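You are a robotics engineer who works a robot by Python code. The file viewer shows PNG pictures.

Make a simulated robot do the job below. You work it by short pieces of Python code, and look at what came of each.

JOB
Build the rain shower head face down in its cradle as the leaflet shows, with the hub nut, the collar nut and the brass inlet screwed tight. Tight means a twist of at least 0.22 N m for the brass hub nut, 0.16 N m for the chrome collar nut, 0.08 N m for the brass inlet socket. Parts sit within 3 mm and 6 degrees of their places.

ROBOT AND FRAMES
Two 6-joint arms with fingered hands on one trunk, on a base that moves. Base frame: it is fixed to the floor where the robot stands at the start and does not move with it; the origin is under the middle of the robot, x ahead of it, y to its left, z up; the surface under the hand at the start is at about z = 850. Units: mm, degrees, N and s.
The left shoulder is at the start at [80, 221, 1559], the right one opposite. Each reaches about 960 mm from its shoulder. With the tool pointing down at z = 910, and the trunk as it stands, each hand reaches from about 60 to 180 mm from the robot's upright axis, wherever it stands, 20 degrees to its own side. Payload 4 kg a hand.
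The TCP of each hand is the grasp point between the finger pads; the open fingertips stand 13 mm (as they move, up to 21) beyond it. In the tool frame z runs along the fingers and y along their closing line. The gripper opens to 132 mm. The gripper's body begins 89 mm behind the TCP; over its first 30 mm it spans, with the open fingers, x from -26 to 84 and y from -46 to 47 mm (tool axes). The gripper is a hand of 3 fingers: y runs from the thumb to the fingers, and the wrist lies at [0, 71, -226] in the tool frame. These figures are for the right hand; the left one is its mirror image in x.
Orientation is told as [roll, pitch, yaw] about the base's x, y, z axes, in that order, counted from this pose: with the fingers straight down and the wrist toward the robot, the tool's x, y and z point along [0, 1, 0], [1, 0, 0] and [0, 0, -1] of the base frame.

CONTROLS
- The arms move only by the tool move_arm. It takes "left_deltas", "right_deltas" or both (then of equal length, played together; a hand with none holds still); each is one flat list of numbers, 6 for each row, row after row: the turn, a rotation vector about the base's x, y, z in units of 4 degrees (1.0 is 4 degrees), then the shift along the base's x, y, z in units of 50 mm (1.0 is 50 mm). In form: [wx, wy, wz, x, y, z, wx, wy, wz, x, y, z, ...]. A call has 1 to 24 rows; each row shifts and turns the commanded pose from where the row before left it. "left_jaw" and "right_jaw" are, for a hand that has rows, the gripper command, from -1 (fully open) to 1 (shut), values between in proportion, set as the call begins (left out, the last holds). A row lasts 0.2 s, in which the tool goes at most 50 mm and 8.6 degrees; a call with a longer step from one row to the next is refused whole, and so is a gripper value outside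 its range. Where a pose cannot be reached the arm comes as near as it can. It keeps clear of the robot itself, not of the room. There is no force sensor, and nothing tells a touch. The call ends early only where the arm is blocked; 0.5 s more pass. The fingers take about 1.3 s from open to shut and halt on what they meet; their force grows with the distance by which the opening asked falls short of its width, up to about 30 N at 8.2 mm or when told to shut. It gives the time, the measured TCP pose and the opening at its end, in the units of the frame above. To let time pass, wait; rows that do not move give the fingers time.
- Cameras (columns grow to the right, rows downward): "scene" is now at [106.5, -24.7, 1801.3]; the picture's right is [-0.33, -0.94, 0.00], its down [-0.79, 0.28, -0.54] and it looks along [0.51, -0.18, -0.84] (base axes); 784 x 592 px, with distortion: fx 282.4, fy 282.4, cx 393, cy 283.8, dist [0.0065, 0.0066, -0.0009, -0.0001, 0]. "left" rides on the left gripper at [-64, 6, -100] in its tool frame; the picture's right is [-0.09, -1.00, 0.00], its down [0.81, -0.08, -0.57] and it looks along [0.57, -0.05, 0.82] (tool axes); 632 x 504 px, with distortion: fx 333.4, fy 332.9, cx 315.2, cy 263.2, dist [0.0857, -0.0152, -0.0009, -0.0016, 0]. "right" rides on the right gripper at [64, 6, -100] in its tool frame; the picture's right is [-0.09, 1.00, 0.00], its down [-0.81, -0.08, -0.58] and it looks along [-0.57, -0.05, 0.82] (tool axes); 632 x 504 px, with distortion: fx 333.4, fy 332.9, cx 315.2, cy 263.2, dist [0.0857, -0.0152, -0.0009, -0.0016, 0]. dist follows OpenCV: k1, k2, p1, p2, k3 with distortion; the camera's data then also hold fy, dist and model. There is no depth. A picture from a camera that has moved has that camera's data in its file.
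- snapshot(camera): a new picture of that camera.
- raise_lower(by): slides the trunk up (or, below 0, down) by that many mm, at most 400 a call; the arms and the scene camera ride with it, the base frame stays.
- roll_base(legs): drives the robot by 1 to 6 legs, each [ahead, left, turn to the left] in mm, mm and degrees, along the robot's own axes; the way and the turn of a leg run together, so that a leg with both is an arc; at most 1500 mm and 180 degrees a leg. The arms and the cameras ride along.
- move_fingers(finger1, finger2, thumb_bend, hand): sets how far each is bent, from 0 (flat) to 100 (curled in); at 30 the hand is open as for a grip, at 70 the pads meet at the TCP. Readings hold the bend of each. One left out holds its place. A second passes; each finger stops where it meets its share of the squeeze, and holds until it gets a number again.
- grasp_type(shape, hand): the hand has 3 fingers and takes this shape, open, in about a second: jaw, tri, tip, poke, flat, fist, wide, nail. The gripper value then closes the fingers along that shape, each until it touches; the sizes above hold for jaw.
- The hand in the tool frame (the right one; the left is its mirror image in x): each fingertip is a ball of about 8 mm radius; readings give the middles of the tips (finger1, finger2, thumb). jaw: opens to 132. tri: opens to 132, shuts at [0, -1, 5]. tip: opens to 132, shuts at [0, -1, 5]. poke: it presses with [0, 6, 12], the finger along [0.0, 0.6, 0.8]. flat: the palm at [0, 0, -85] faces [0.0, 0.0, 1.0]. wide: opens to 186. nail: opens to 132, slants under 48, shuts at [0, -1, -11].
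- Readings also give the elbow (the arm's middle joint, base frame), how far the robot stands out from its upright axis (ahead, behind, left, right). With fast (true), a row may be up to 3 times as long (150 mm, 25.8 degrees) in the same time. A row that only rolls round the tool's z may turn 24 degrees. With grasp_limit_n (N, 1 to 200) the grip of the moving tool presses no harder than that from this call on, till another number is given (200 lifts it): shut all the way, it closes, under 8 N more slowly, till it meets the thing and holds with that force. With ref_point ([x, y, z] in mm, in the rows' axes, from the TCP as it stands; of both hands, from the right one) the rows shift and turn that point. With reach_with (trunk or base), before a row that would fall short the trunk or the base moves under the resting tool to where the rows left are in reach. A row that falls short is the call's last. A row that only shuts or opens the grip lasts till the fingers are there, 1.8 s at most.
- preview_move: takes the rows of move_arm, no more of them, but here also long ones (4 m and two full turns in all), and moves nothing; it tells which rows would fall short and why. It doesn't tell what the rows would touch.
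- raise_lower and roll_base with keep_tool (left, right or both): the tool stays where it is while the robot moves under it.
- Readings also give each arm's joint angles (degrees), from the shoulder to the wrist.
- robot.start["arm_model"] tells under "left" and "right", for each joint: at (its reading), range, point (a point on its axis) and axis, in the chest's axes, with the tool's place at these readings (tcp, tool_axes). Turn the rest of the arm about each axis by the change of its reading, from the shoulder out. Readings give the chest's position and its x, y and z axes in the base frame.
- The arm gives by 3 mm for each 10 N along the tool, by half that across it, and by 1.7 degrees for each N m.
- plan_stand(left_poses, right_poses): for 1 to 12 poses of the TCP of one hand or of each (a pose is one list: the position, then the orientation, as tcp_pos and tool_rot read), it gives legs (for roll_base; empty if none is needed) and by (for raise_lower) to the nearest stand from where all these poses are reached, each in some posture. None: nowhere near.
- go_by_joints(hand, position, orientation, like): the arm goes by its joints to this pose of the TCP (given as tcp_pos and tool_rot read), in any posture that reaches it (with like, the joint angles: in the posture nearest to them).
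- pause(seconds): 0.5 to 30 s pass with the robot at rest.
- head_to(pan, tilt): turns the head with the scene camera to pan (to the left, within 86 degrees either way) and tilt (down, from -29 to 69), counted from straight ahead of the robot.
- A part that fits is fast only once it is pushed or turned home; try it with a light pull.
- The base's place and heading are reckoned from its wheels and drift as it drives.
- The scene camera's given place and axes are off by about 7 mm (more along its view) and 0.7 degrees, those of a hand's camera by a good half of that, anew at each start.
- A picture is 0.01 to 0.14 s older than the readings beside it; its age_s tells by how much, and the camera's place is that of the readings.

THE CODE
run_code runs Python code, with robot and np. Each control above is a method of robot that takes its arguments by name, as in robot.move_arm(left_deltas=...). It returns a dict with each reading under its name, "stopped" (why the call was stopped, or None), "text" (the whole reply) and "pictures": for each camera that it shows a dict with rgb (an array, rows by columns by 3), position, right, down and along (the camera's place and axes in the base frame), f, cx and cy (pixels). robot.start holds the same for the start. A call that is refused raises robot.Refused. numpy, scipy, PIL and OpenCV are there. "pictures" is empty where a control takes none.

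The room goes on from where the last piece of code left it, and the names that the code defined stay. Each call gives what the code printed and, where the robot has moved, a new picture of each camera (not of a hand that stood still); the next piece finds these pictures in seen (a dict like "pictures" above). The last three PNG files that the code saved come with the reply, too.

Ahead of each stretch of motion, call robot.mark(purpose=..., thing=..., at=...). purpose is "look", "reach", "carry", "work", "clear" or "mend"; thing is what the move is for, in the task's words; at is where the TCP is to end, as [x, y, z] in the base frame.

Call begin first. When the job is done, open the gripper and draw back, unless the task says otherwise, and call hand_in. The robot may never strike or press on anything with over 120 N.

Request:
begin()

```text
The code runs in /workdir/runs/start0.
time: 0.0
left_tcp_pos: [601.3, 221.0, 942.9]
left_tool_rot: [0.1, 0.1, 0.1]
left_gripper_width: 131.8
left_shape: jaw
left_bend: [30.0, 30.0, 30.0]
left_fingertips: [[-11.8, 73.7, 4.9], [11.9, 74.3, 5.2], [0.0, -75.0, 3.7]]
left_joint angles: [0.0, 38.7, 0.0, 37.5, 0.0, -115.9, 0.0]
left_elbow: [339.7, 221.8, 1290.5]
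right_tcp_pos: [600.7, -219.5, 941.8]
right_tool_rot: [0.0, 0.2, 0.0]
right_gripper_width: 132.0
right_shape: jaw
right_bend: [30.0, 30.0, 30.0]
right_fingertips: [[11.9, 73.9, 5.0], [-12.1, 74.1, 5.2], [0.7, -76.0, 3.4]]
right_joint angles: [0.0, 38.8, 0.0, 37.2, 0.0, -115.9, 0.0]
right_elbow: [343.9, -218.9, 1292.3]
trunk travel left (down, up): [-811.0, 29.0]
robot x, y, heading: [0.2, 1.4, 0.2]
stands out: [726.0, 290.0, 293.0, 293.0]
chest position: [6.1, 0.2, 1558.4]
chest axes: [[1.0, 0.0, -0.0036], [0.0, 1.0, 0.0], [0.0036, 0.0, 1.0]]
head pan, tilt: [-19.4, 57.2]
at 0 s; pictures: scene, right, left
```

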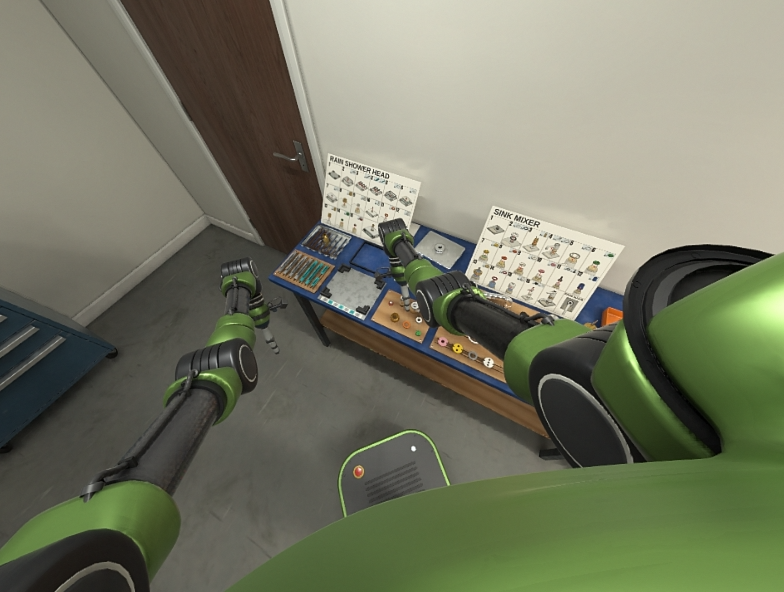

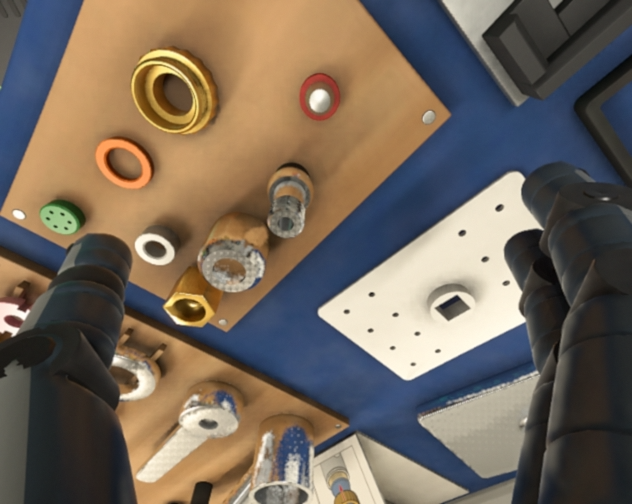

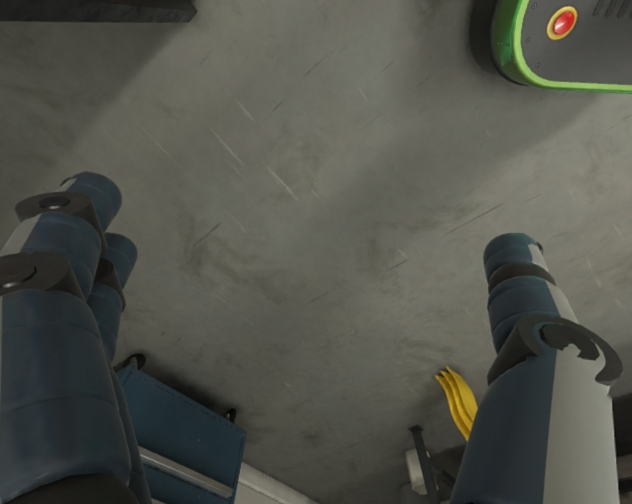

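```python
import cv2, os, json
from PIL import Image
print(os.getcwd(), os.listdir('.'))
print(robot.start.keys())
for k,v in robot.start['pictures'].items():
    print(k,{a:(b if a!='rgb' else b.shape) for a,b in v.items()})
print(robot.start['arm_model'])
def crop(pic,x0,y0,x1,y1,s,name):
    im=pic['rgb'][y0:y1,x0:x1]
    im=cv2.resize(im,None,fx=s,fy=s,interpolation=cv2.INTER_CUBIC)
    Image.fromarray(im).save(name)
p=robot.start['pictures']['scene']
crop(p,260,140,480,360,5,'a.png')
crop(p,420,190,660,420,4,'b.png')
```

```text
/workdir/runs/start0 ['now.json', '.link', '.new', '.mark', '.shown', 'printed.txt', 'pics']
dict_keys(['stopped', 'text', 'time', 'left_tcp_pos', 'left_tool_rot', 'left_gripper_width', 'left_shape', 'left_bend', 'left_fingertips', 'left_joint angles', 'left_elbow', 'right_tcp_pos', 'right_tool_rot', 'right_gripper_width', 'right_shape', 'right_bend', 'right_fingertips', 'right_joint angles', 'right_elbow', 'trunk travel left (down, up)', 'robot x, y, heading', 'stands out', 'chest position', 'chest axes', 'head pan, tilt', 'pictures', 'arm_model'])
scene {'position': array([ 106.5,  -24.7, 1801.3]), 'right': array([-0.3325, -0.9431,  0.0012]), 'down': array([-0.7947,  0.2794, -0.5389]), 'along': array([ 0.5079, -0.1801, -0.8424]), 'f': 282.4, 'cx': 393.0, 'cy': 283.8, 'fy': 282.4, 'dist': array([ 0.0065,  0.0066, -0.0009, -0.0001,  0.    ]), 'model': 'radial', 'age_s': 0.113, 'rgb': (592, 784, 3)}
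right {'position': array([ 606.3, -157. , 1041.9]), 'right': array([ 0.9957, -0.0926,  0.    ]), 'down': array([-0.0758, -0.8155,  0.5739]), 'along': array([-0.0531, -0.5714, -0.819 ]), 'f': 333.4, 'cx': 315.2, 'cy': 263.2, 'fy': 332.9, 'dist': array([ 0.0857, -0.0152, -0.0009, -0.0016,  0.    ]), 'model': 'radial', 'age_s': 0.114, 'rgb': (504, 632, 3)}
left {'position': array([ 606.3,  157.2, 1041.6]), 'right': array([-9.958e-01, -9.170e-02, -6.000e-04]), 'down': array([-0.0753,  0.8145,  0.5753]), 'along': array([-0.0523,  0.5729, -0.818 ]), 'f': 333.4, 'cx': 315.2, 'cy': 263.2, 'fy': 332.9, 'dist': array([ 0.0857, -0.0152, -0.0009, -0.0016,  0.    ]), 'model': 'radial', 'age_s': 0.1, 'rgb': (504, 632, 3)}
{'left': {'at': [-0.01, 38.69, 0.0, 37.48, -0.02, -115.94, -0.05], 'range': [[-107.0, 107.0], [-66.0, 124.0], [0.0, 0.0], [2.0, 147.0], [-164.0, 164.0], [-115.0, 115.0], [-172.0, 172.0]], 'point': [[74.0, 220.8, 104.0], [74.4, 220.8, 0.4], [145.0, 220.8, -87.2], [339.4, 220.8, -267.6], [436.8, 220.8, -330.3], [662.8, 220.8, -385.1], [618.2, 220.8, -439.1]], 'axis': [[-0.0036, 0.0, 1.0], [-0.0002, -1.0, 0.0], [0.0, 0.0, 0.0], [-0.0002, -1.0, 0.0], [-0.9718, 0.0001, 0.2357], [-0.0002, -1.0, -0.0003], [0.6371, -0.0004, 0.7708]], 'slides': [False, False, False, False, False, False, False], 'tcp': [593.8, 220.8, -611.2], 'tool_axes': [[0.0009, 1.0, -0.0002], [1.0, -0.0009, 0.0075], [0.0075, -0.0002, -1.0]]}, 'right': {'at': [0.0, 38.78, 0.0, 37.24, 0.0, -115.89, 0.0], 'range': [[-107.0, 107.0], [-66.0, 124.0], [0.0, 0.0], [2.0, 147.0], [-164.0, 164.0], [-115.0, 115.0], [-172.0, 172.0]], 'point': [[74.0, -220.8, 104.0], [74.4, -220.8, 0.4], [145.2, -220.8, -87.0], [339.8, -220.8, -267.2], [437.1, -220.8, -330.1], [663.0, -220.8, -385.5], [618.3, -220.8, -439.3]], 'axis': [[0.0036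, 0.0, -1.0], [0.0, -1.0, 0.0], [0.0, 0.0, 0.0], [0.0, -1.0, 0.0], [0.9713, 0.0, -0.238], [0.0, -1.0, 0.0001], [-0.6382, -0.0001, -0.7698]], 'slides': [False, False, False, False, False, False, False], 'tcp': [593.6, -220.9, -611.5], 'tool_axes': [[0.0, 1.0, -0.0001], [1.0, 0.0, 0.0059], [0.0059, -0.0001, -1.0]]}}
at 0 s; pictures: a.png, b.png
```

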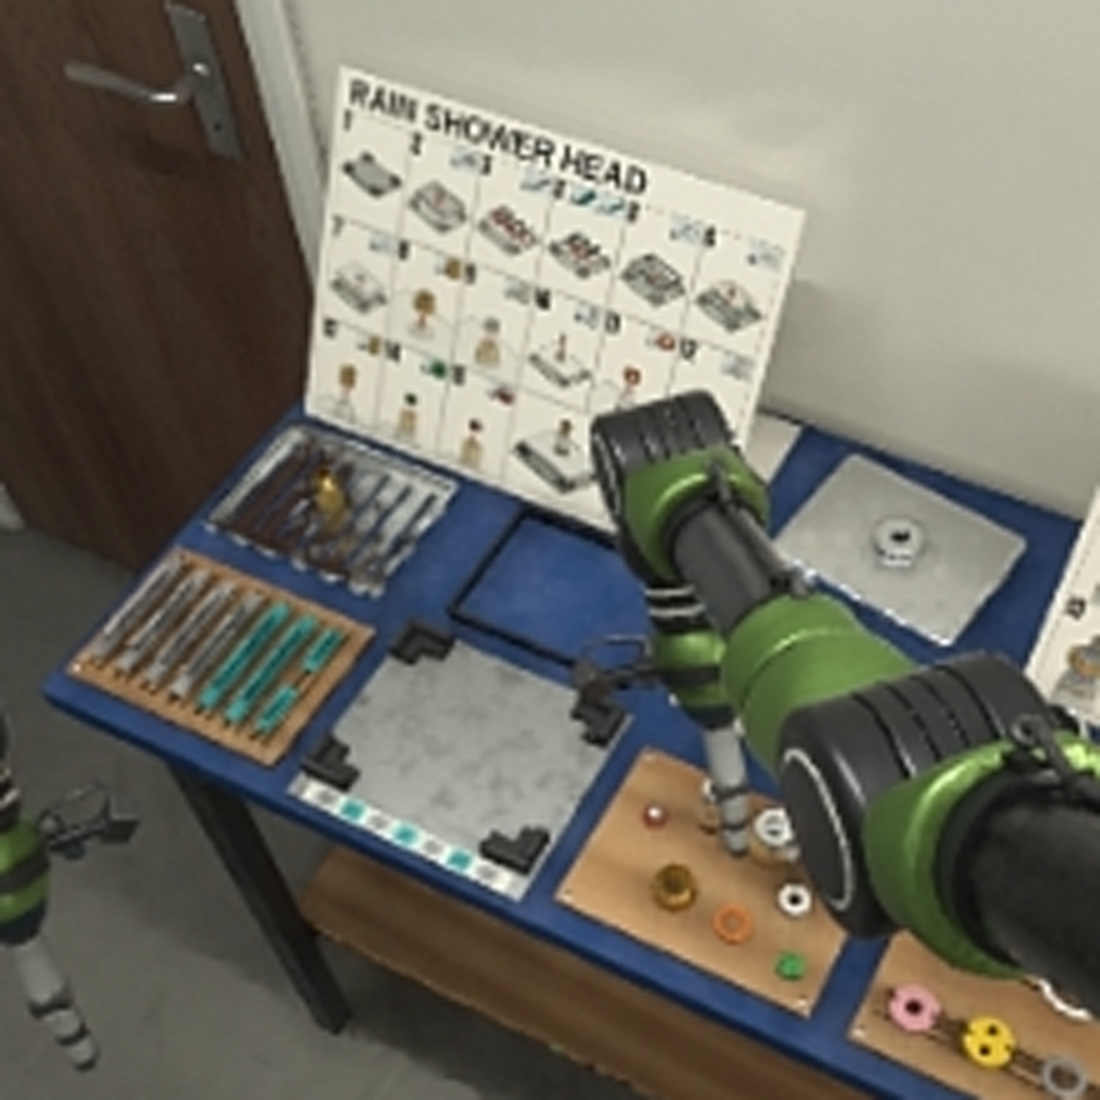

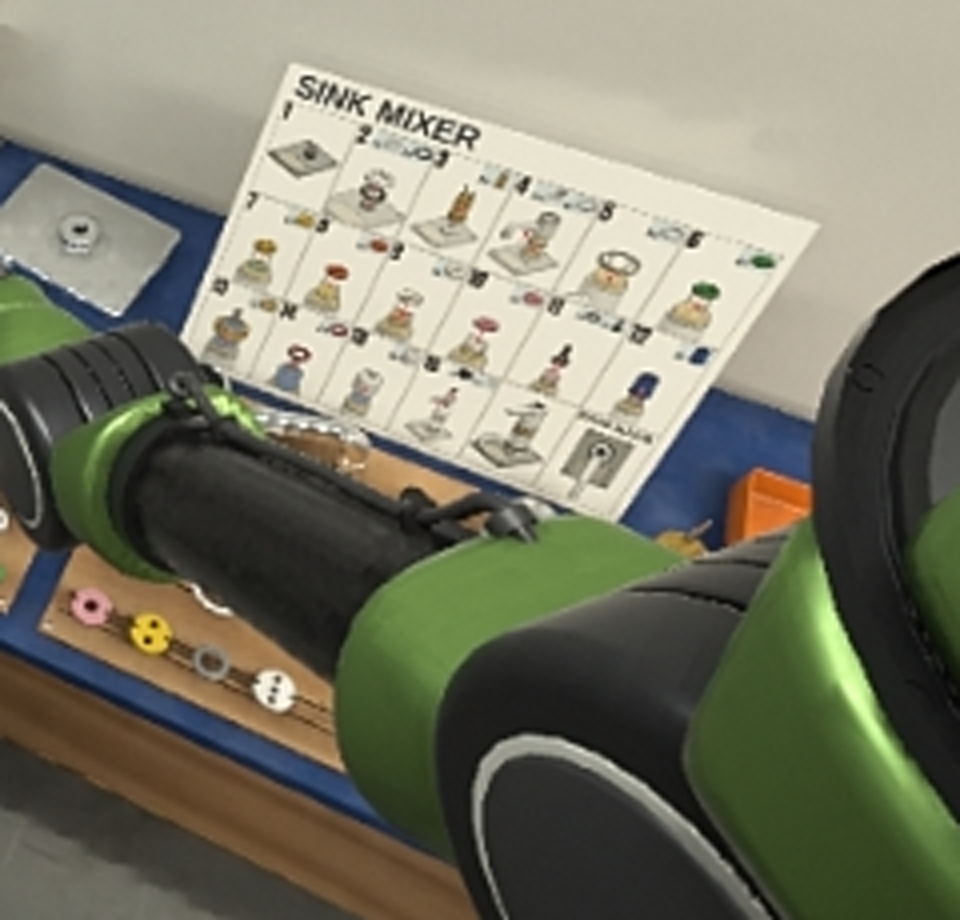

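```python
from scipy.spatial.transform import Rotation as Rot
def Kof(p): return np.array([[p['f'],0,p['cx']],[0,p.get('fy',p['f']),p['cy']],[0,0,1.]])
def Rof(p): return np.array([p['right'],p['down'],p['along']],float)
def ray(p,u,v):
    n=cv2.undistortPointsIter(np.array([[[u,v]]],float),Kof(p),np.array(p['dist'],float),None,None,(cv2.TERM_CRITERIA_COUNT|cv2.TERM_CRITERIA_EPS,50,1e-9))[0,0]
    d=Rof(p).T@np.array([n[0],n[1],1.]); return d/np.linalg.norm(d)
def onz(p,u,v,z):
    d=ray(p,u,v); o=np.array(p['position'],float); return o+d*(z-o[2])/d[2]
def proj(p,P):
    P=np.asarray(P,float); sh=P.shape[:-1]
    c=(P.reshape(-1,3)-p['position'])@Rof(p).T
    x=c[:,0]/c[:,2]; y=c[:,1]/c[:,2]; k1,k2,p1,p2,k3=p['dist']
    r2=x*x+y*y; f=1+k1*r2+k2*r2*r2+k3*r2**3
    xd=x*f+2*p1*x*y+p2*(r2+2*x*x); yd=y*f+p1*(r2+2*y*y)+2*p2*x*y
    uv=np.stack([p['f']*xd+p['cx'],p.get('fy',p['f'])*yd+p['cy']],-1)
    uv[(c[:,2]<=1)|(r2>4.5)]=-1e4
    return uv.reshape(*sh,2)
def tri(obs):
    A=np.zeros((3,3));b=np.zeros(3)
    for p,u,v in obs:
        d=ray(p,u,v);M=np.eye(3)-np.outer(d,d);A+=M;b+=M@p['position']
    X=np.linalg.solve(A,b)
    return X,[np.round(proj(p,X)-[u,v],1) for p,u,v in obs]
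def top(p,x0,x1,y0,y1,z,s=2,name=None,grid=20):
    # picture: up = +x, left = +y
    xs=np.arange(x1,x0,-1/s); ys=np.arange(y1,y0,-1/s)
    X,Y=np.meshgrid(xs,ys,indexing='ij')
    uv=proj(p,np.stack([X,Y,np.full_like(X,z)],-1)).astype(np.float32)
    im=cv2.remap(p['rgb'],uv[...,0],uv[...,1],cv2.INTER_CUBIC)
    if grid:
        for x in np.arange(np.ceil(x0/grid)*grid,x1,grid):
            r=int(round((x1-x)*s)); cv2.line(im,(0,r),(12,r),(255,255,0),1); cv2.putText(im,'%d'%x,(14,r+4),0,0.4,(255,255,0),1)
            for y in np.arange(np.ceil(y0/grid)*grid,y1,grid):
                c=int(round((y1-y)*s)); cv2.drawMarker(im,(c,r),(255,0,255),cv2.MARKER_CROSS,5,1)
        for y in np.arange(np.ceil(y0/grid)*grid,y1,grid):
            c=int(round((y1-y)*s)); cv2.line(im,(c,0),(c,12),(255,255,0),1); cv2.putText(im,'%d'%y,(c-14,24),0,0.4,(255,255,0),1)
    if name: Image.fromarray(im).save(name)
    return im
S0=robot.start['pictures']['scene']; R0=robot.start['pictures']['right']
top(S0,400,1000,-600,250,850,1.5,'a.png',50)
top(R0,450,850,-450,-50,850,2.5,'b.png',50)
# leaflet corners
for n,(u,v) in dict(bl=(260+305/5,140+410/5),tl=(260+340/5,140+66/5),tr=(260+805/5,140+212/5)).items():
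    print(n,onz(S0,u,v,850),ray(S0,u,v))
print(tri([(S0,260+790/5,140+965/5),(R0,62,216)]))
print(tri([(S0,260+732/5,140+922/5),(R0,124,162)]))
print(tri([(S0,260+654/5,140+815/5),(R0,320,98)]))
```

```text
bl [1111.85987006  -26.01340237  850.        ] [ 0.72636568 -0.00094892 -0.68730779]
tl [1627.70306449 -172.70040659  850.        ] [ 0.84499095 -0.08221059 -0.52842379]
tr [1219.86943926 -572.16581825  850.        ] [ 0.71213715 -0.35017195 -0.60847374]
(array([ 448.7675504 , -239.69546149,  857.59260893]), [array([-0.4,  0.3]), array([1.4, 2.6])])
(array([ 495.27199068, -212.6757983 ,  853.90894719]), [array([-0.5,  0.3]), array([1.7, 4.1])])
(array([ 605.91621938, -191.23596966,  839.32294625]), [array([-0.4,  0.2]), array([0.2, 3.6])])
at 0 s; pictures: a.png, b.png
```

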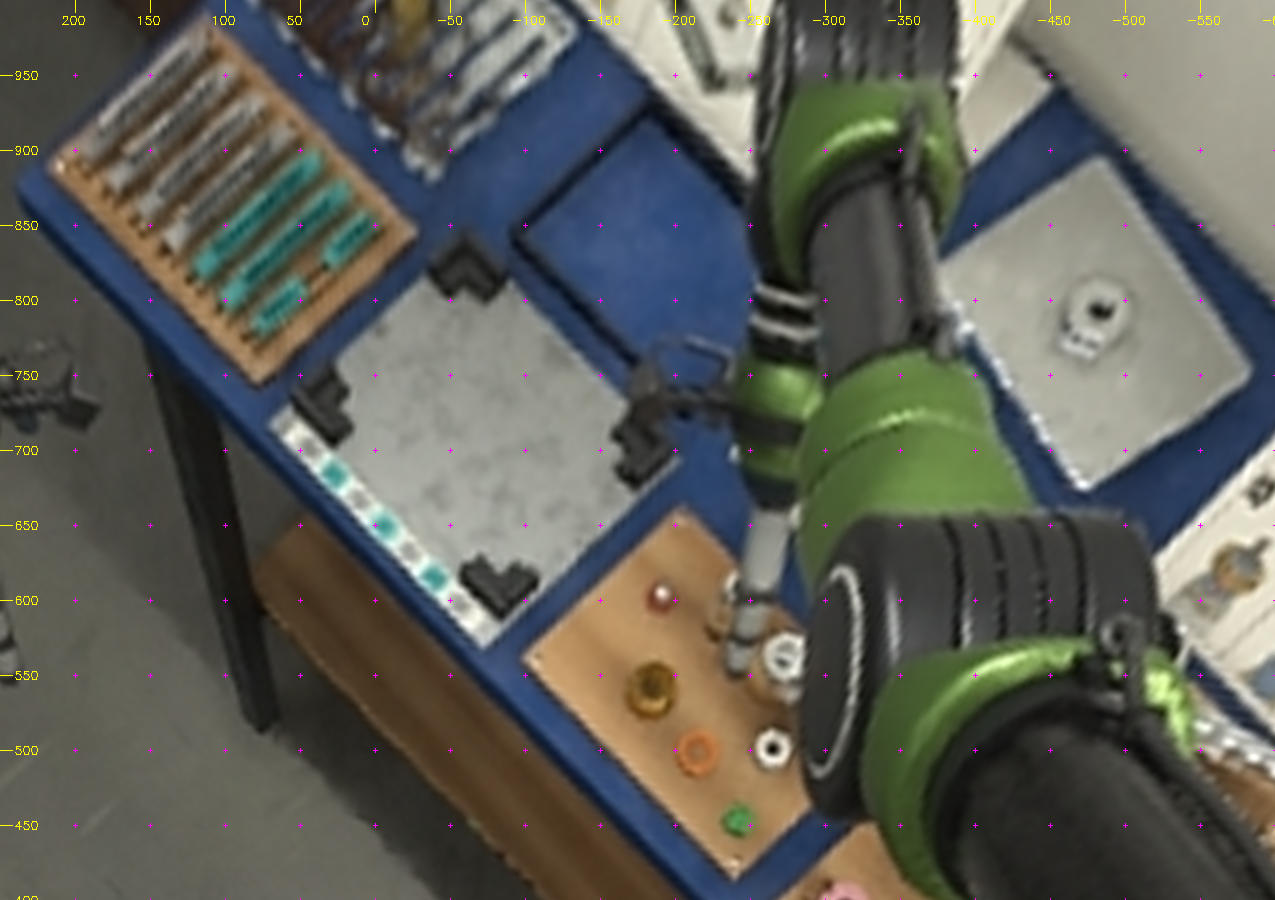

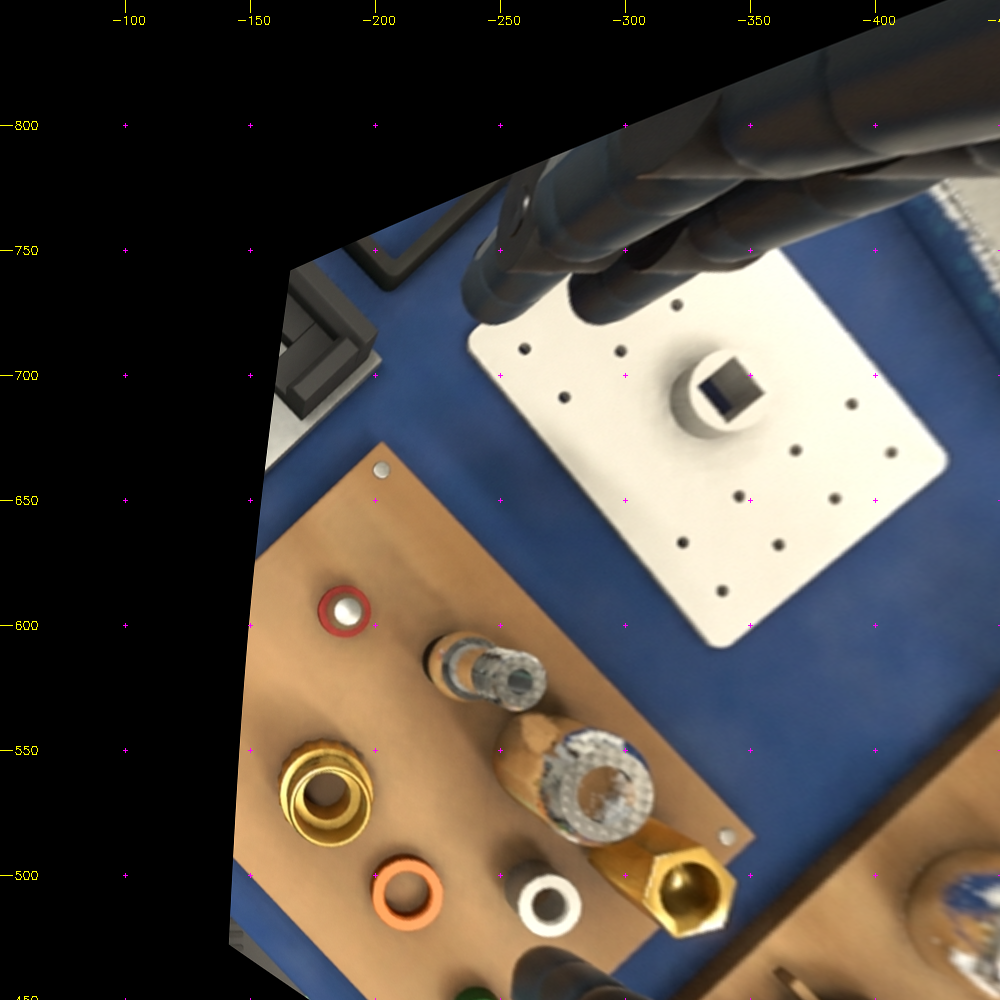

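```python
AM=robot.start['arm_model']
RB=np.array([[0,1,0],[1,0,0],[0,0,-1.]]).T
def rpy2R(r): return Rot.from_euler('xyz',r,degrees=True).as_matrix()@RB
def R2rpy(R): return Rot.from_matrix(R@RB.T).as_euler('xyz',degrees=True)
JI=[0,1,3,4,5,6]
def rodr(a,t):
    K=np.array([[0,-a[2],a[1]],[a[2],0,-a[0]],[-a[1],a[0],0]]);return np.eye(3)+np.sin(t)*K+(1-np.cos(t))*K@K
_M={h:dict(at=np.array(AM[h]['at'])[JI],pt=np.array(AM[h]['point'])[JI],ax=np.array(AM[h]['axis'])[JI]/np.linalg.norm(np.array(AM[h]['axis'])[JI],axis=1)[:,None],rg=np.array(AM[h]['range'])[JI],tcp=np.array(AM[h]['tcp']),R=Rot.from_matrix(np.array(AM[h]['tool_axes']).T).as_matrix()) for h in ('left','right')}
def fk(h,q,full=False):
    m=_M[h];R=np.eye(3);t=np.zeros(3);P=[];A=[]
    for i in range(6):
        P.append(R@m['pt'][i]+t);A.append(R@m['ax'][i])
        Ri=rodr(m['ax'][i],np.radians(q[i]-m['at'][i]));ti=m['pt'][i]-Ri@m['pt'][i]
        t=R@ti+t;R=R@Ri
    p=R@m['tcp']+t;Rt=R@m['R']
    return (p,Rt,np.array(P),np.array(A)) if full else (p,Rt)
def ik(h,p,R,q0,it=60,lim=True):
    q=np.array(q0,float);rg=_M[h]['rg']
    for k in range(it):
        pp,RR,P,A=fk(h,q,True)
        e=np.r_[(p-pp)/300,Rot.from_matrix(R@RR.T).as_rotvec()]
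        if np.linalg.norm(e)<2e-4: return q,True
        J=np.vstack([np.cross(A,pp-P).T/300,A.T])
        dq=J.T@np.linalg.solve(J@J.T+1e-4*np.eye(6),e)
        m=np.abs(dq).max()
        if m>0.4:dq*=0.4/m
        q=q+np.degrees(dq)
        if lim:q=np.clip(q,rg[:,0],rg[:,1])
    return q,False
q0=np.array([0,38.8,37.2,0,-114,0])
# yaw sweep for a few points in chest axes
for h,y in (('right',-100),('right',0)):
  for x in (450,550,650):
    for z in (-650,-550,-450):
        out=[]
        for sgn in (1,-1):
            q,ok=ik(h,np.array([x,y,z]),rpy2R([0,0,sgn*90]),[0,30,60,sgn*40,-80,sgn*90],lim=False)
            good=[]
            for d in (1,-1):
                qq=q.copy()
                for yaw in np.arange(sgn*90,sgn*90+d*180,d*10):
                    qq,ok=ik(h,np.array([x,y,z]),rpy2R([0,0,yaw]),qq,lim=False)
                    rg=_M[h]['rg']
                    if ok and (qq>=rg[:,0]).all() and (qq<=rg[:,1]).all(): good.append(yaw)
                    else: break
            out.append((min(good),max(good)) if good else None)
        print(h,x,y,z,out,np.round(q))
```

```text
right 450 -100 -650 [None, None] [  -8.   -0.   88.   40.  -84. -265.]
right 450 -100 -550 [None, None] [  -8.   -0.  105.   40.  -96. -255.]
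right 450 -100 -450 [None, None] [  -8.    4.  117.   42. -109. -243.]
right 550 -100 -650 [None, None] [  -6.   16.   67.   40.  -81. -270.]
right 550 -100 -550 [None, None] [  -6.   15.   86.   40.  -94. -258.]
right 550 -100 -450 [None, None] [  -6.   18.   98.   42. -106. -248.]
right 650 -100 -650 [None, None] [  -5.   42.   24.   43.  -69. -282.]
right 650 -100 -550 [None, None] [  -5.   33.   58.   40.  -88. -265.]
right 650 -100 -450 [None, None] [  -5.   34.   74.   41. -100. -255.]
right 450 0 -650 [None, None] [ -22.    4.   83.   38.  -74. -255.]
right 450 0 -550 [None, None] [ -22.    4.  100.   37.  -87. -244.]
right 450 0 -450 [None, None] [ -22.    8.  112.   37. -101. -234.]
right 550 0 -650 [None, None] [ -18.   20.   62.   40.  -72. -262.]
right 550 0 -550 [None, None] [ -18.   18.   81.   38.  -86. -250.]
right 550 0 -450 [None, None] [ -18.   21.   93.   38.  -99. -241.]
right 650 0 -650 [None, None] [ -15.   39.   33.   41.  -66. -270.]
right 650 0 -550 [None, None] [ -15.   36.   52.   39.  -80. -260.]
right 650 0 -450 [None, None] [ -15.   37.   68.   39.  -92. -249.]
at 0 s; pictures: none, as the robot has not moved
```

```python
def wrap(a): return (a+180)%360-180
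def ika(h,p,R):
    m=_M[h];wt=m['R'].T@(m['pt'][4]-m['tcp']);W=p+R@wt
    S=m['pt'][1];E=m['pt'][2];W0=m['pt'][4]
    l1=np.linalg.norm(E-S);l2=np.linalg.norm(W0-E)
    a1=np.arctan2((E-S)[2],(E-S)[0]);a2=np.arctan2((W0-E)[2],(W0-E)[0])
    d=W-S;yaw=np.arctan2(d[1],d[0]);r=np.hypot(d[0],d[1]);D=np.hypot(r,d[2])
    if D>l1+l2-0.5: return []
    el=np.arccos(np.clip((D*D-l1*l1-l2*l2)/(2*l1*l2),-1,1))
    b1=np.arctan2(d[2],r)-np.arctan2(l2*np.sin(el),l1+l2*np.cos(el))
    q=m['at'].copy();q[0]=m['at'][0]+np.degrees(yaw)*np.sign(m['ax'][0][2]);q[1]+=np.degrees(b1-a1);q[2]+=np.degrees(el-(a2-a1))
    R3=np.eye(3)
    for i in range(3):R3=R3@rodr(m['ax'][i],np.radians(q[i]-m['at'][i]))
    Rw=R3.T@R@m['R'].T
    a4,a5,a6=m['ax'][3:]
    t=Rw@a6
    sols=[]
    ang=np.degrees(np.arccos(np.clip(t@a4*np.sign(a4[0]),-1,1)))
    for s in (-1,1):
        qq=q.copy();qq[4]=s*ang
        v=rodr(a5,np.radians(qq[4]-m['at'][4]))@a6
        vp=v-a4*(v@a4);tp=t-a4*(t@a4)
        th=np.arctan2(np.cross(vp,tp)@a4,vp@tp);qq[3]=wrap(m['at'][3]+np.degrees(th))
        R45=rodr(a4,th)@rodr(a5,np.radians(qq[4]-m['at'][4]))
        rv=Rot.from_matrix(R45.T@Rw).as_rotvec()
        qq[5]=wrap(m['at'][5]+np.degrees(rv@a6));sols.append(qq)
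    return sols
def margin(h,q):
    rg=_M[h]['rg'];return np.minimum(q-rg[:,0],rg[:,1]-q).min()
print(ika('right',_M['right']['tcp'],_M['right']['R']),ika('left',_M['left']['tcp'],_M['left']['R']))
for x,y,z in [(450,-100,-650),(550,-100,-650),(550,0,-650),(550,-100,-550),(450,-100,-720)]:
    print(x,y,z)
    for yaw in range(-180,181,30):
        s=ika('right',np.array([x,y,z]),rpy2R([0,0,yaw]))
        print('  ',yaw,[(np.round(q).astype(int).tolist(),int(margin('right',q))) for q in s])
```

```text
[array([ 0.00000000e+00,  3.87800000e+01,  3.72400000e+01, -3.83357985e-08,
       -1.15892257e+02,  3.52187328e-08]), array([   0.        ,   38.78      ,   37.24      ,  179.99839135,
        115.89225704, -179.99824895])] [array([-1.00000000e-02,  3.86900000e+01,  3.74800000e+01, -2.13184236e-02,
       -6.40580138e+01, -5.21447935e-02]), array([-1.00000000e-02,  3.86900000e+01,  3.74800000e+01,  1.79974732e+02,
        6.40580138e+01,  1.61808939e+02])]
450 -100 -650
   -180 [([-22, -8, 96, -17, -52, -152], 19), ([-22, -8, 96, 163, 52, 28], 1)]
   -150 [([-15, -8, 96, 12, -50, 160], 11), ([-15, -8, 96, -168, 50, -20], -3)]
   -120 [([-10, -5, 93, 33, -64, 122], 50), ([-10, -5, 93, -147, 64, -58], 17)]
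   -90 [([-8, 0, 88, 40, -84, 95], 31), ([-8, 0, 88, -140, 84, -85], 23)]
   -60 [([-8, 6, 81, 38, -101, 71], 13), ([-8, 6, 81, -142, 101, -109], 13)]
   -30 [([-11, 10, 75, 28, -115, 46], 0), ([-11, 10, 75, -152, 115, -134], 0)]
   0 [([-15, 13, 71, 12, -123, 18], -8), ([-15, 13, 71, -168, 123, -162], -8)]
   30 [([-20, 14, 71, -8, -124, -12], -8), ([-20, 14, 71, 172, 124, 168], -8)]
   60 [([-24, 11, 74, -25, -117, -41], -2), ([-24, 11, 74, 155, 117, 139], -2)]
   90 [([-27, 7, 80, -36, -104, -67], 10), ([-27, 7, 80, 144, 104, 113], 10)]
   120 [([-28, 1, 87, -40, -87, -90], 27), ([-28, 1, 87, 140, 87, 90], 23)]
   150 [([-26, -4, 93, -35, -68, -116], 47), ([-26, -4, 93, 145, 68, 64], 19)]
   180 [([-22, -8, 96, -17, -52, -152], 19), ([-22, -8, 96, 163, 52, 28], 1)]
550 -100 -650
   -180 [([-17, 7, 80, -14, -49, -158], 14), ([-17, 7, 80, 166, 49, 22], -1)]
   -150 [([-12, 7, 80, 16, -49, 155], 16), ([-12, 7, 80, -164, 49, -25], 0)]
   -120 [([-8, 10, 75, 35, -63, 118], 51), ([-8, 10, 75, -145, 63, -62], 18)]
   -90 [([-6, 16, 67, 40, -81, 90], 33), ([-6, 16, 67, -140, 81, -90], 24)]
   -60 [([-7, 23, 57, 37, -97, 66], 18), ([-7, 23, 57, -144, 97, -114], 18)]
   -30 [([-9, 30, 46, 25, -107, 40], 7), ([-9, 30, 46, -155, 107, -140], 7)]
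   0 [([-12, 34, 38, 9, -112, 13], 3), ([-12, 34, 38, -171, 112, -167], -7)]
   30 [([-16, 34, 38, -9, -112, -14], 3), ([-16, 34, 38, 171, 112, 166], -6)]
   60 [([-20, 30, 46, -26, -107, -41], 7), ([-20, 30, 46, 154, 107, 139], 7)]
   90 [([-22, 23, 57, -37, -96, -67], 18), ([-22, 23, 57, 143, 96, 113], 18)]
   120 [([-22, 16, 68, -40, -80, -92], 34), ([-22, 16, 68, 140, 80, 88], 24)]
   150 [([-21, 10, 76, -34, -62, -120], 52), ([-21, 10, 76, 146, 62, 60], 18)]
   180 [([-17, 7, 80, -14, -49, -158], 14), ([-17, 7, 80, 166, 49, 22], -1)]
550 0 -650
   -180 [([-29, 13, 71, -23, -51, -142], 29), ([-29, 13, 71, 157, 51, 38], 7)]
   -150 [([-24, 12, 73, 5, -45, 172], 0), ([-24, 12, 73, -175, 45, -8], -10)]
   -120 [([-20, 14, 70, 30, -56, 129], 42), ([-20, 14, 70, -150, 56, -51], 14)]
   -90 [([-18, 20, 62, 40, -73, 98], 42), ([-18, 20, 62, -140, 73, -82], 24)]
   -60 [([-17, 28, 49, 39, -88, 72], 26), ([-17, 28, 49, -141, 88, -108], 22)]
   -30 [([-19, 37, 33, 29, -98, 46], 16), ([-19, 37, 33, -151, 98, -134], 13)]
   0 []
   30 []
   60 []
   90 [([-32, 34, 39, -33, -96, -55], 19), ([-32, 34, 39, 147, 96, 125], 17)]
   120 [([-33, 25, 54, -40, -83, -81], 31), ([-33, 25, 54, 140, 83, 99], 24)]
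   150 [([-32, 18, 65, -38, -67, -108], 48), ([-32, 18, 65, 142, 67, 72], 21)]
   180 [([-29, 13, 71, -23, -51, -142], 29), ([-29, 13, 71, 157, 51, 38], 7)]
550 -100 -550
   -180 [([-17, 6, 97, -12, -65, -162], 9), ([-17, 6, 97, 168, 65, 18], -4)]
   -150 [([-12, 7, 97, 13, -66, 160], 11), ([-12, 7, 97, -167, 66, -20], -3)]
   -120 [([-8, 10, 93, 31, -78, 128], 37), ([-8, 10, 93, -149, 78, -52], 15)]
   -90 [([-6, 15, 86, 40, -94, 102], 20), ([-6, 15, 86, -140, 94, -78], 20)]
   -60 [([-7, 21, 77, 39, -111, 77], 3), ([-7, 21, 77, -141, 111, -103], 3)]
   -30 [([-9, 26, 69, 30, -125, 50], -9), ([-9, 26, 69, -150, 125, -130], -9)]
   0 [([-12, 29, 65, 11, -133, 17], -17), ([-12, 29, 65, -169, 133, -163], -17)]
   30 [([-16, 29, 65, -12, -132, -19], -17), ([-16, 29, 65, 168, 132, 161], -17)]
   60 [([-20, 26, 70, -30, -124, -51], -9), ([-20, 26, 70, 150, 124, 129], -9)]
   90 [([-22, 21, 78, -39, -110, -78], 4), ([-22, 21, 78, 141, 110, 102], 4)]
   120 [([-22, 15, 86, -40, -94, -103], 21), ([-22, 15, 86, 140, 94, 77], 21)]
   150 [([-21, 10, 93, -31, -77, -129], 38), ([-21, 10, 93, 149, 77, 51], 14)]
   180 [([-17, 6, 97, -12, -65, -162], 9), ([-17, 6, 97, 168, 65, 18], -4)]
450 -100 -720
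   -180 [([-22, -5, 81, -21, -40, -146], 25), ([-22, -5, 81, 159, 40, 34], 5)]
   -150 [([-15, -6, 82, 15, -38, 156], 15), ([-15, -6, 82, -165, 38, -24], 0)]
   -120 [([-10, -3, 79, 37, -54, 113], 58), ([-10, -3, 79, -143, 54, -67], 21)]
   -90 [([-8, 3, 73, 42, -74, 86], 40), ([-8, 3, 73, -138, 74, -94], 25)]
   -60 [([-8, 9, 65, 37, -91, 63], 23), ([-8, 9, 65, -143, 91, -117], 20)]
   -30 [([-11, 14, 57, 26, -103, 40], 12), ([-11, 14, 57, -154, 103, -140], 9)]
   0 [([-15, 18, 52, 10, -109, 15], 5), ([-15, 18, 52, -170, 109, -165], -5)]
   30 [([-20, 18, 52, -7, -110, -10], 5), ([-20, 18, 52, 173, 110, 170], -9)]
   60 [([-24, 15, 56, -23, -105, -35], 10), ([-24, 15, 56, 157, 105, 145], 6)]
   90 [([-27, 10, 63, -35, -94, -59], 21), ([-27, 10, 63, 145, 94, 121], 18)]
   120 [([-28, 4, 71, -41, -78, -82], 37), ([-28, 4, 71, 139, 78, 98], 25)]
   150 [([-26, -2, 78, -39, -58, -108], 56), ([-26, -2, 78, 141, 58, 72], 23)]
   180 [([-22, -5, 81, -21, -40, -146], 25), ([-22, -5, 81, 159, 40, 34], 5)]
at 0 s; pictures: none, as the robot has not moved
```

```python
import inspect
src='''
def ika(h,p,R):
    m=_M[h];wt=m['R'].T@(m['pt'][4]-m['tcp']);W=p+R@wt
    S=m['pt'][1];E=m['pt'][2];W0=m['pt'][4]
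    l1=np.linalg.norm(E-S);l2=np.linalg.norm(W0-E)
    a1=np.arctan2((E-S)[2],(E-S)[0]);a2=np.arctan2((W0-E)[2],(W0-E)[0])
    d=W-S;yaw=np.arctan2(d[1],d[0]);r=np.hypot(d[0],d[1]);D=np.hypot(r,d[2])
    if D>l1+l2-0.5: return []
    el=np.arccos(np.clip((D*D-l1*l1-l2*l2)/(2*l1*l2),-1,1))
    b1=np.arctan2(d[2],r)-np.arctan2(l2*np.sin(el),l1+l2*np.cos(el))
    q=m['at'].copy();q[0]=m['at'][0]+np.degrees(yaw)*np.sign(m['ax'][0][2]);q[1]+=np.degrees(b1-a1);q[2]+=np.degrees(el-(a2-a1))
    R3=np.eye(3)
    for i in range(3):R3=R3@rodr(m['ax'][i],np.radians(q[i]-m['at'][i]))
    Rw=R3.T@R@m['R'].T
    a4,a5,a6=m['ax'][3:]
    t=Rw@a6
    sols=[]
    ang=np.degrees(np.arccos(np.clip(t@a4,-1,1)))
    for s in (-1,1):
        qq=q.copy();qq[4]=s*ang
        v=rodr(a5,np.radians(qq[4]-m['at'][4]))@a6
        vp=v-a4*(v@a4);tp=t-a4*(t@a4)
        th=np.arctan2(np.cross(vp,tp)@a4,vp@tp);qq[3]=wrap(m['at'][3]+np.degrees(th))
        R45=rodr(a4,th)@rodr(a5,np.radians(qq[4]-m['at'][4]))
        rv=Rot.from_matrix(R45.T@Rw).as_rotvec()
        qq[5]=wrap(m['at'][5]+np.degrees(rv@a6));sols.append(qq)
    return sols
'''
exec(src)
L0=robot.start['pictures']['left']
X,e=tri([(S0,358.5,471.5),(L0,563,22)]);print(X,e)
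for uv in [(340,480),(352,455),(380,440),(415,430),(432,440),(447,480)]:
    print(uv,onz(S0,*uv,X[2]-15).round())
crop(S0,250,250,620,520,3,'a.png')
# bench front edge
A=onz(S0,269.5,278,850);B=onz(S0,510,394,850);print(A,B,np.degrees(np.arctan2(*(A-B)[[1,0]])))
```

```text
[135.33153702 130.21696056 225.58203004] [array([ 0.5, -0.4]), array([-0.4,  1.8])]
(340, 480) [132. 223. 211.]
(352, 455) [209. 146. 211.]
(380, 440) [224.  -0. 211.]
(415, 430) [ 207. -179.  211.]
(432, 440) [ 139. -242.  211.]
(447, 480) [ -32. -242.  211.]
[871.72104344 233.69198968 850.        ] [ 161.3787658  -441.76943362  850.        ] 43.55816241955672
at 0 s; pictures: a.png
```

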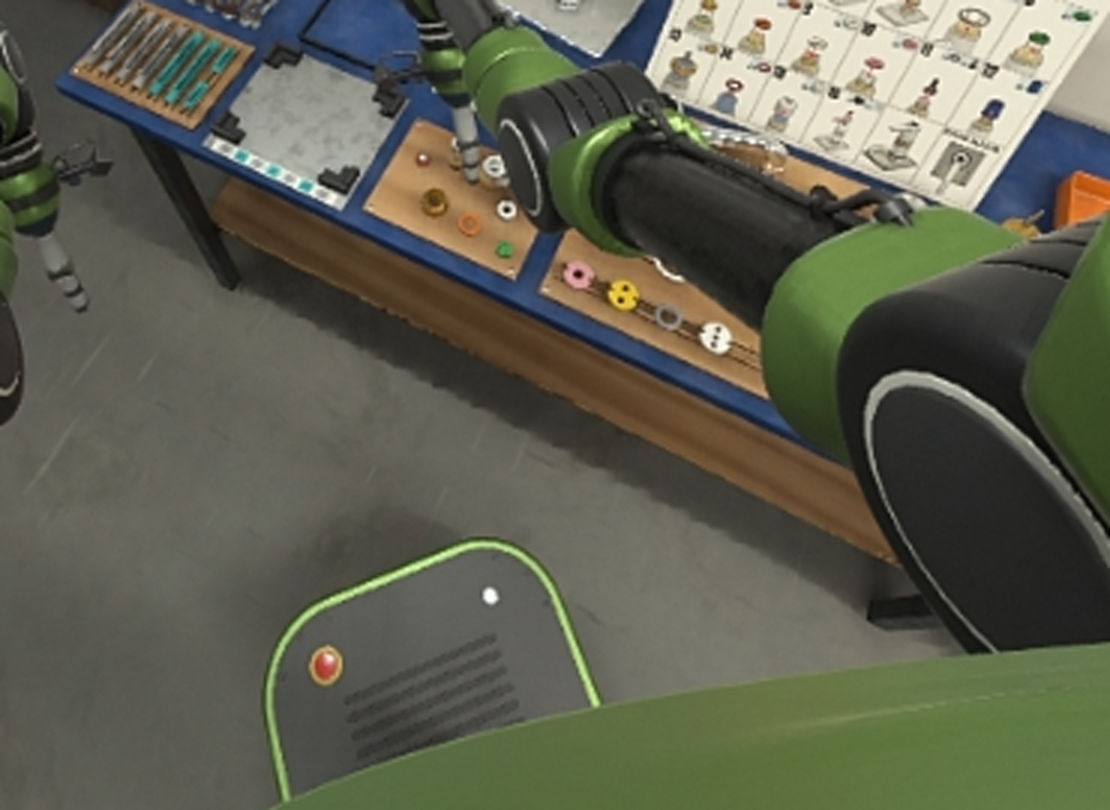

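```python
def best(h,p,R):
    s=ika(h,np.array(p,float),R)
    if not s: return None
    return s[0]
for d in (420,450,480):
  for ch in (1587,1520):
    print('cradle at',d,'chest',ch)
    for nm,h,du,dv,z in [('cr860','right',0,0,860),('cr950','right',0,0,950),('cr1010','right',0,0,1010),('small','right',-10,-220,860),('small+','right',-10,-220,980),('white','right',178,-196,870),('face','left',160,235,890),('seal','left',100,0,860),('cover','right',345,-226,880)]:
        row=[]
        for yaw in (-150,-120,-90,-60,-30,0,30,60,90,120,150,180):
            q=best(h,[d+du,dv,z-ch],rpy2R([0,0,yaw]))
            row.append('  --' if q is None else '%4d'%margin(h,q))
        print('  %-7s'%nm,''.join(row))
```

```text
cradle at 420 chest 1587
  cr860     -2  41  52  33  19  11   8  10  17  30  48  47
  cr950     -3  31  39  20   4  -6 -10  -7   2  17  36  38
  cr1010    -4  27  31  13  -3 -15 -21 -17  -6  10  28  33
  small     46  48  29  14   5   1   5  14  29  48  46  -7
  small+    34  32  13  -3 -15 -19 -15  -3  13  32  34  -7
  white     42  41  16  --  --  --  --  --  --  39  49  -2
  face      39  52  36  17  --  --  --  --  34  50  43  -5
  seal      47  32  --  --  --  --  --  27  45  51   0  40
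  cover     --  --  --  --  --  --  --  --  --  --  --  --
cradle at 420 chest 1520
  cr860     -3  33  42  23   8  -2  -6  -3   6  20  39  40
  cr950     -4  26  30  12  -4 -16 -22 -18  -6   9  27  32
  cr1010    -4  22  22   4 -11 -25 -31 -27 -14   1  19  28
  small     39  39  20   4  -6 -10  -6   3  19  39  39  -7
  small+    25  23   4 -12 -25 -30 -25 -12   4  23  25  -7
  white     33  47  30  18  --  --  --  17  27  43  40  -3
  face      32  42  24  11   3   0   2  10  23  40  36  -5
  seal      47  29  16   9   8   8  14  26  42  41  -2  32
  cover     --  --  --  --  --  --  --  --  --  --  --  --
cradle at 450 chest 1587
  cr860     -7  44  51  34  21  15  14  15  21  33  51  45
  cr950     -7  34  39  20   5  -4  -8  -5   5  20  38  35
  cr1010    -7  29  31  12  -3 -14 -19 -15  -3  12  30  30
  small     45  49  30  15   6   3   6  15  30  48  45  -7
  small+    33  33  13  -2 -14 -18 -14  -2  13  32  33  -7
  white     40  24  --  --  --  --  --  --  --  17  38  -2
  face      41  44  23  --  --  --  --  --  19  42  45  -5
  seal      38  --  --  --  --  --  --  --  32  45   3  40
  cover     --  --  --  --  --  --  --  --  --  --  --  --
cradle at 450 chest 1520
  cr860     -7  36  42  23   8   0  -3   0   8  23  41  37
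  cr950     -7  29  30  12  -4 -15 -20 -16  -4  11  29  30
  cr1010    -7  24  22   4 -11 -24 -30 -25 -12   4  21  25
  small     37  40  20   5  -5  -9  -5   4  20  39  38  -7
  small+    28  24   5 -11 -24 -29 -24 -11   5  24  28  -7
  white     34  49  34  --  --  --  --  --  32  46  40  -3
  face      33  44  27  16  --  --  --  15  26  42  36  -5
  seal      49  33  21  --  --  --  20  28  44  44   0  30
  cover     --  --  --  --  --  --  --  --  --  --  --  --
cradle at 480 chest 1587
  cr860     -4  46  52  35  25  --  --  --  26  36  53  42
  cr950     -5  36  38  21   6  -2  -5  -2   7  22  40  32
  cr1010    -6  31  30  13  -2 -13 -16 -12  -1  14  32  28
  small     44  49  31  17   9   6   9  17  31  49  44  -7
  small+    32  33  14  -1 -12 -17 -12  -1  14  33  32  -7
  white     21  --  --  --  --  --  --  --  --  --  16  -1
  face      43  28  --  --  --  --  --  --  --  26  42  -5
  seal      21  --  --  --  --  --  --  --  --  33   7  37
  cover     --  --  --  --  --  --  --  --  --  --  --  --
cradle at 480 chest 1520
  cr860     -5  38  42  24  10   2   0   2  11  26  43  34
  cr950     -6  31  30  12  -3 -14 -18 -13  -2  13  31  27
  cr1010    -6  26  22   5 -11 -23 -28 -22  -9   6  23  23
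  small     37  40  21   6  -3  -7  -3   6  21  40  37  -7
  small+    27  24   6 -10 -23 -28 -23 -10   6  24  28  -7
  white     36  41  --  --  --  --  --  --  --  38  42  -3
  face      34  46  31  --  --  --  --  --  30  45  37  -5
  seal      52  37  --  --  --  --  --  28  46  46   2  29
  cover     --  --  --  --  --  --  --  --  --  --  --  --
at 0 s; pictures: none, as the robot has not moved
```

```python
helpers='''
from scipy.spatial.transform import Slerp
FR=dict(o=np.zeros(3),R=np.eye(3))   # working frame in the base frame
def setframe(x,y,th): FR['o']=np.array([x,y,0.]);FR['R']=Rot.from_euler('z',th,degrees=True).as_matrix()
def w2b(p): return FR['R']@np.asarray(p,float)+FR['o']
def b2w(p): return FR['R'].T@(np.asarray(p,float)-FR['o'])
def wpic(p):
    q=dict(p);q['position']=b2w(p['position'])
    for k in ('right','down','along'):q[k]=FR['R'].T@np.asarray(p[k],float)
    return q
def Ry(a): return Rot.from_euler('y',a,degrees=True).as_matrix()
def Rx(a): return Rot.from_euler('x',a,degrees=True).as_matrix()
def Rz(a): return Rot.from_euler('z',a,degrees=True).as_matrix()
def ori(yaw,pitch=0,roll=0): return Rx(roll)@Ry(pitch)@Rz(yaw)@RB   # pitch<0: fingers point ahead
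def upd(r):
    global LAST
    LAST=dict(LAST);LAST.update({k:v for k,v in r.items() if k!='pictures'});return r
def meas(h): return b2w(LAST[h+'_tcp_pos']),FR['R'].T@rpy2R(LAST[h+'_tool_rot'])
def sync(h): p,R=meas(h);CMD[h]=(w2b(p),FR['R']@R)
def cmd(h): return b2w(CMD[h][0]),FR['R'].T@CMD[h][1]
def qof(h,p,R):
    C=np.array(LAST['chest axes']);c=np.array(LAST['chest position'])
    s=ika(h,C@(w2b(p)-c),C@FR['R']@R);return s[0] if s else None
def plan(h,wps,step=35,rstep=7.5,start=None):
    # wps: (p,R[,step[,rstep]]) ; returns list of poses, one a row
    p,R=start or cmd(h);out=[]
    for w in wps:
        p1=p if w[0] is None else np.asarray(w[0],float);R1=R if w[1] is None else w[1]
        st=w[2] if len(w)>2 and w[2] else step; rs=w[3] if len(w)>3 else rstep
        rv=Rot.from_matrix(R1@R.T).as_rotvec()
        n=max(1,int(np.ceil(np.linalg.norm(p1-p)/st-1e-6)),int(np.ceil(np.degrees(np.linalg.norm(rv))/rs-1e-6)))
        for i in range(1,n+1): out.append((p+(p1-p)*i/n,Rot.from_rotvec(rv*i/n).as_matrix()@R))
        p,R=p1,R1
    return out
def rows(h,poses,start=None):
    p,R=start or cmd(h);o=[]
    for p1,R1 in poses:
        o.append(np.r_[FR['R']@np.degrees(Rot.from_matrix(R1@R.T).as_rotvec())/4,FR['R']@(p1-p)/50]);p,R=p1,R1
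    return np.array(o)
def check(h,poses):
    qs=[qof(h,*x) for x in poses]
    ms=[-999 if q is None else int(margin(h,q)) for q in qs]
    g=[q for q in qs if q is not None]
    jump=np.abs(np.diff(g,axis=0)).max() if len(g)>1 else 0
    print(h,'rows',len(poses),'min margin',min(ms),'max joint step %.0f'%jump,'end q',None if qs[-1] is None else qs[-1].round().astype(int).tolist(), ms if min(ms)<3 else '')
    return min(ms)
def show(h):
    p,R=meas(h);pc,Rc=cmd(h)
    print(h,'t',LAST['time'],'tcp',p.round(1),'rpy',R2rpy(R).round(1),'err',(p-pc).round(1),np.degrees(Rot.from_matrix(R@Rc.T).as_rotvec()).round(1),'w',LAST[h+'_gripper_width'],'bend',LAST[h+'_bend'],'stop',LAST['stopped'])
def run(P,jaw=None,quiet=False,**kw):
    # P: {hand: poses}; jaw: {hand: value}
    n=max(len(v) for v in P.values());P={h:list(v)+[v[-1]]*(n-len(v)) for h,v in P.items()}
    k=int(np.ceil(n/24));cuts=[int(round(i*n/k)) for i in range(k+1)]
    for a,b in zip(cuts[:-1],cuts[1:]):
        args=dict(kw)
        for h,v in P.items():
            args[h+'_deltas']=[float(x) for x in rows(h,v[a:b]).ravel()]
            if jaw and jaw.get(h) is not None and a==0: args[h+'_jaw']=float(jaw[h])
        r=upd(robot.move_arm(**args))
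        for h,v in P.items(): CMD[h]=(w2b(v[b-1][0]),FR['R']@v[b-1][1])
        if r['stopped']:
            print('STOPPED',r['text'][:900])
            for h in P: show(h)
            raise RuntimeError('stopped')
    if not quiet:
        for h in P: show(h)
    return r
def go(h,wps,jaw=None,step=35,rstep=7.5,force=False,**kw):
    ps=plan(h,wps,step,rstep)
    ms=[-999 if q is None else margin(h,q) for q in (qof(h,*x) for x in ps)]
    if min(ms)<0.5 and not force:
        check(h,ps);raise RuntimeError('out of reach, nothing moved')
    return run({h:ps},{h:jaw},**kw)
def mark(purpose,thing,at): robot.mark(purpose=purpose,thing=thing,at=[round(float(x),1) for x in w2b(at)])
PICS={}
def snap(cam,key=None):
    r=robot.snapshot(camera=cam);p=r['pictures'][cam]
    if key:PICS[key]=p
    return wpic(p)
def pic(key): return wpic(PICS[key])
def save(im,name): Image.fromarray(im).save(name)
'''
exec(helpers)
LAST={k:v for k,v in robot.start.items() if k!='pictures'};CMD={}
sync('left');sync('right')
PICS['S0']=S0;PICS['R0']=R0
Rl=ori(-90,-35)
camL=np.array([-64,6,-100.]);camR=np.array([64,6,-100.])
pl=np.array([484,118,1130])-Rl@camL;print(pl)
PL=plan('left',[(pl,Rl)],30,7)
PR=plan('right',[([530,-270,985],ori(45,-15)),([440,-330,1010],ori(90,-10))],30,7)
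check('left',PL);check('right',PR)
print(robot.preview_move(left_deltas=rows('left',PL).ravel().tolist())['text'][:600])
print(robot.preview_move(right_deltas=rows('right',PR).ravel().tolist())['text'][:600])
```

```text
[ 593.78337447  124.         1084.7936875 ]
left rows 14 min margin -5 max joint step 8 end q [-24, 7, 102, -50, -94, -64] [-2, -4, -5, -5, -5, -4, -2, 0, 1, 4, 8, 12, 16, 20]
right rows 14 min margin -5 max joint step 10 end q [7, -9, 113, -38, -89, -98] [-3, -5, -5, -5, -3, -1, 2, 4, 7, 10, 13, 17, 21, 25]
left hand would fall short: row 1, 2, 3, 4, 5, 6, 7, 8, 9, 10, 11, 12, 13, 14 (row 1: joint 5 at its end (1 is at the shoulder); short by 12.0 mm and 6.0 degrees; another posture of the arm reaches the last pose; with reach_with the robot looks for a place from which the rows are in reach)
left fingertips at the last pose, as now bent (base frame): [[584.0, 50.0, 1075.0], [604.0, 50.0, 1088.0], [594.0, 199.0, 1082.0]]
right hand would fall short: row 1, 2, 3, 4, 5, 6, 7, 8, 9, 10, 11, 12, 13, 14 (row 1: joint 5 at its end (1 is at the shoulder); short by 14.0 mm and 6.0 degrees; another posture of the arm reaches the last pose; with reach_with the robot looks for a place from which the rows are in reach)
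right fingertips at the last pose, as now bent (base frame): [[426.0, -257.0, 1006.0], [450.0, -257.0, 1010.0], [438.0, -406.0, 1008.0]]
at 0 s; pictures: scene
```

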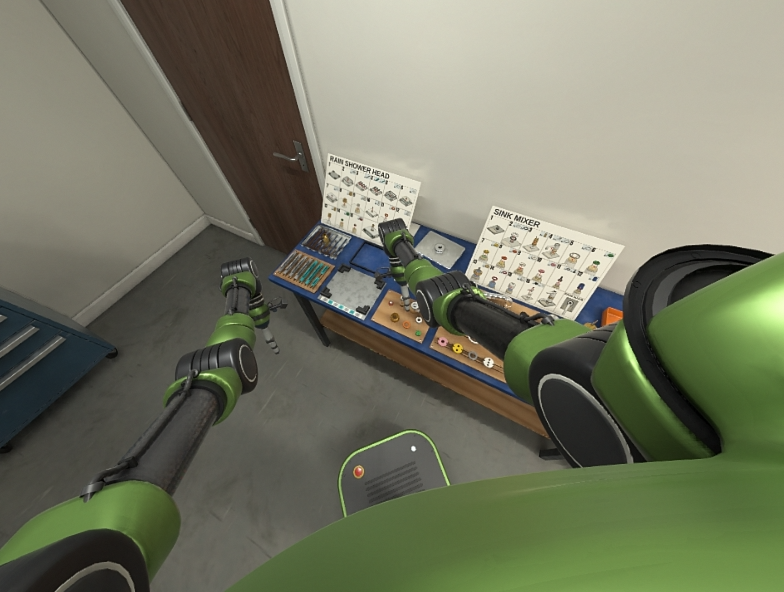

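```python
PL=plan('left',[([612,218,955],ori(-3,-16),30,8.3),(pl,Rl)],30,7.5)
PR=plan('right',[([606,-222,958],ori(3,-16),30,8.3),([530,-275,995],ori(45,-22)),([440,-330,1010],ori(90,-10))],30,7.5)
check('left',PL);check('right',PR)
print(robot.preview_move(left_deltas=rows('left',PL).ravel().tolist())['text'][:600])
print(robot.preview_move(right_deltas=rows('right',PR).ravel().tolist())['text'][:600])
```

```text
left rows 14 min margin 0 max joint step 12 end q [-24, 7, 102, -50, -94, -64] [0, 2, 1, 0, 0, 0, 1, 3, 5, 7, 10, 13, 16, 20]
right rows 15 min margin -1 max joint step 13 end q [7, -9, 113, -38, -89, -98] [-1, 1, 0, 0, 0, 1, 3, 6, 8, 10, 12, 15, 18, 22, 25]
left hand would fall short: row 1, 3, 4, 5, 6, 7, 8, 9, 10, 11 (row 1: joint 5 at its end (1 is at the shoulder); short by 8.0 mm and 7.0 degrees; another posture of the arm reaches the last pose; with reach_with the robot looks for a place from which the rows are in reach)
left fingertips at the last pose, as now bent (base frame): [[584.0, 50.0, 1075.0], [604.0, 50.0, 1089.0], [594.0, 199.0, 1082.0]]
right hand would fall short: row 1, 2, 3, 4, 5, 6, 7, 8, 9, 10, 11, 12, 13, 14, 15 (row 1: joint 5 at its end (1 is at the shoulder); short by 9.0 mm and 8.0 degrees; another posture of the arm reaches the last pose; with reach_with the robot looks for a place from which the rows are in reach)
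right fingertips at the last pose, as now bent (base frame): [[426.0, -257.0, 1005.0], [450.0, -257.0, 1009.0], [438.0, -406.0, 1008.0]]
at 0 s; pictures: scene
```

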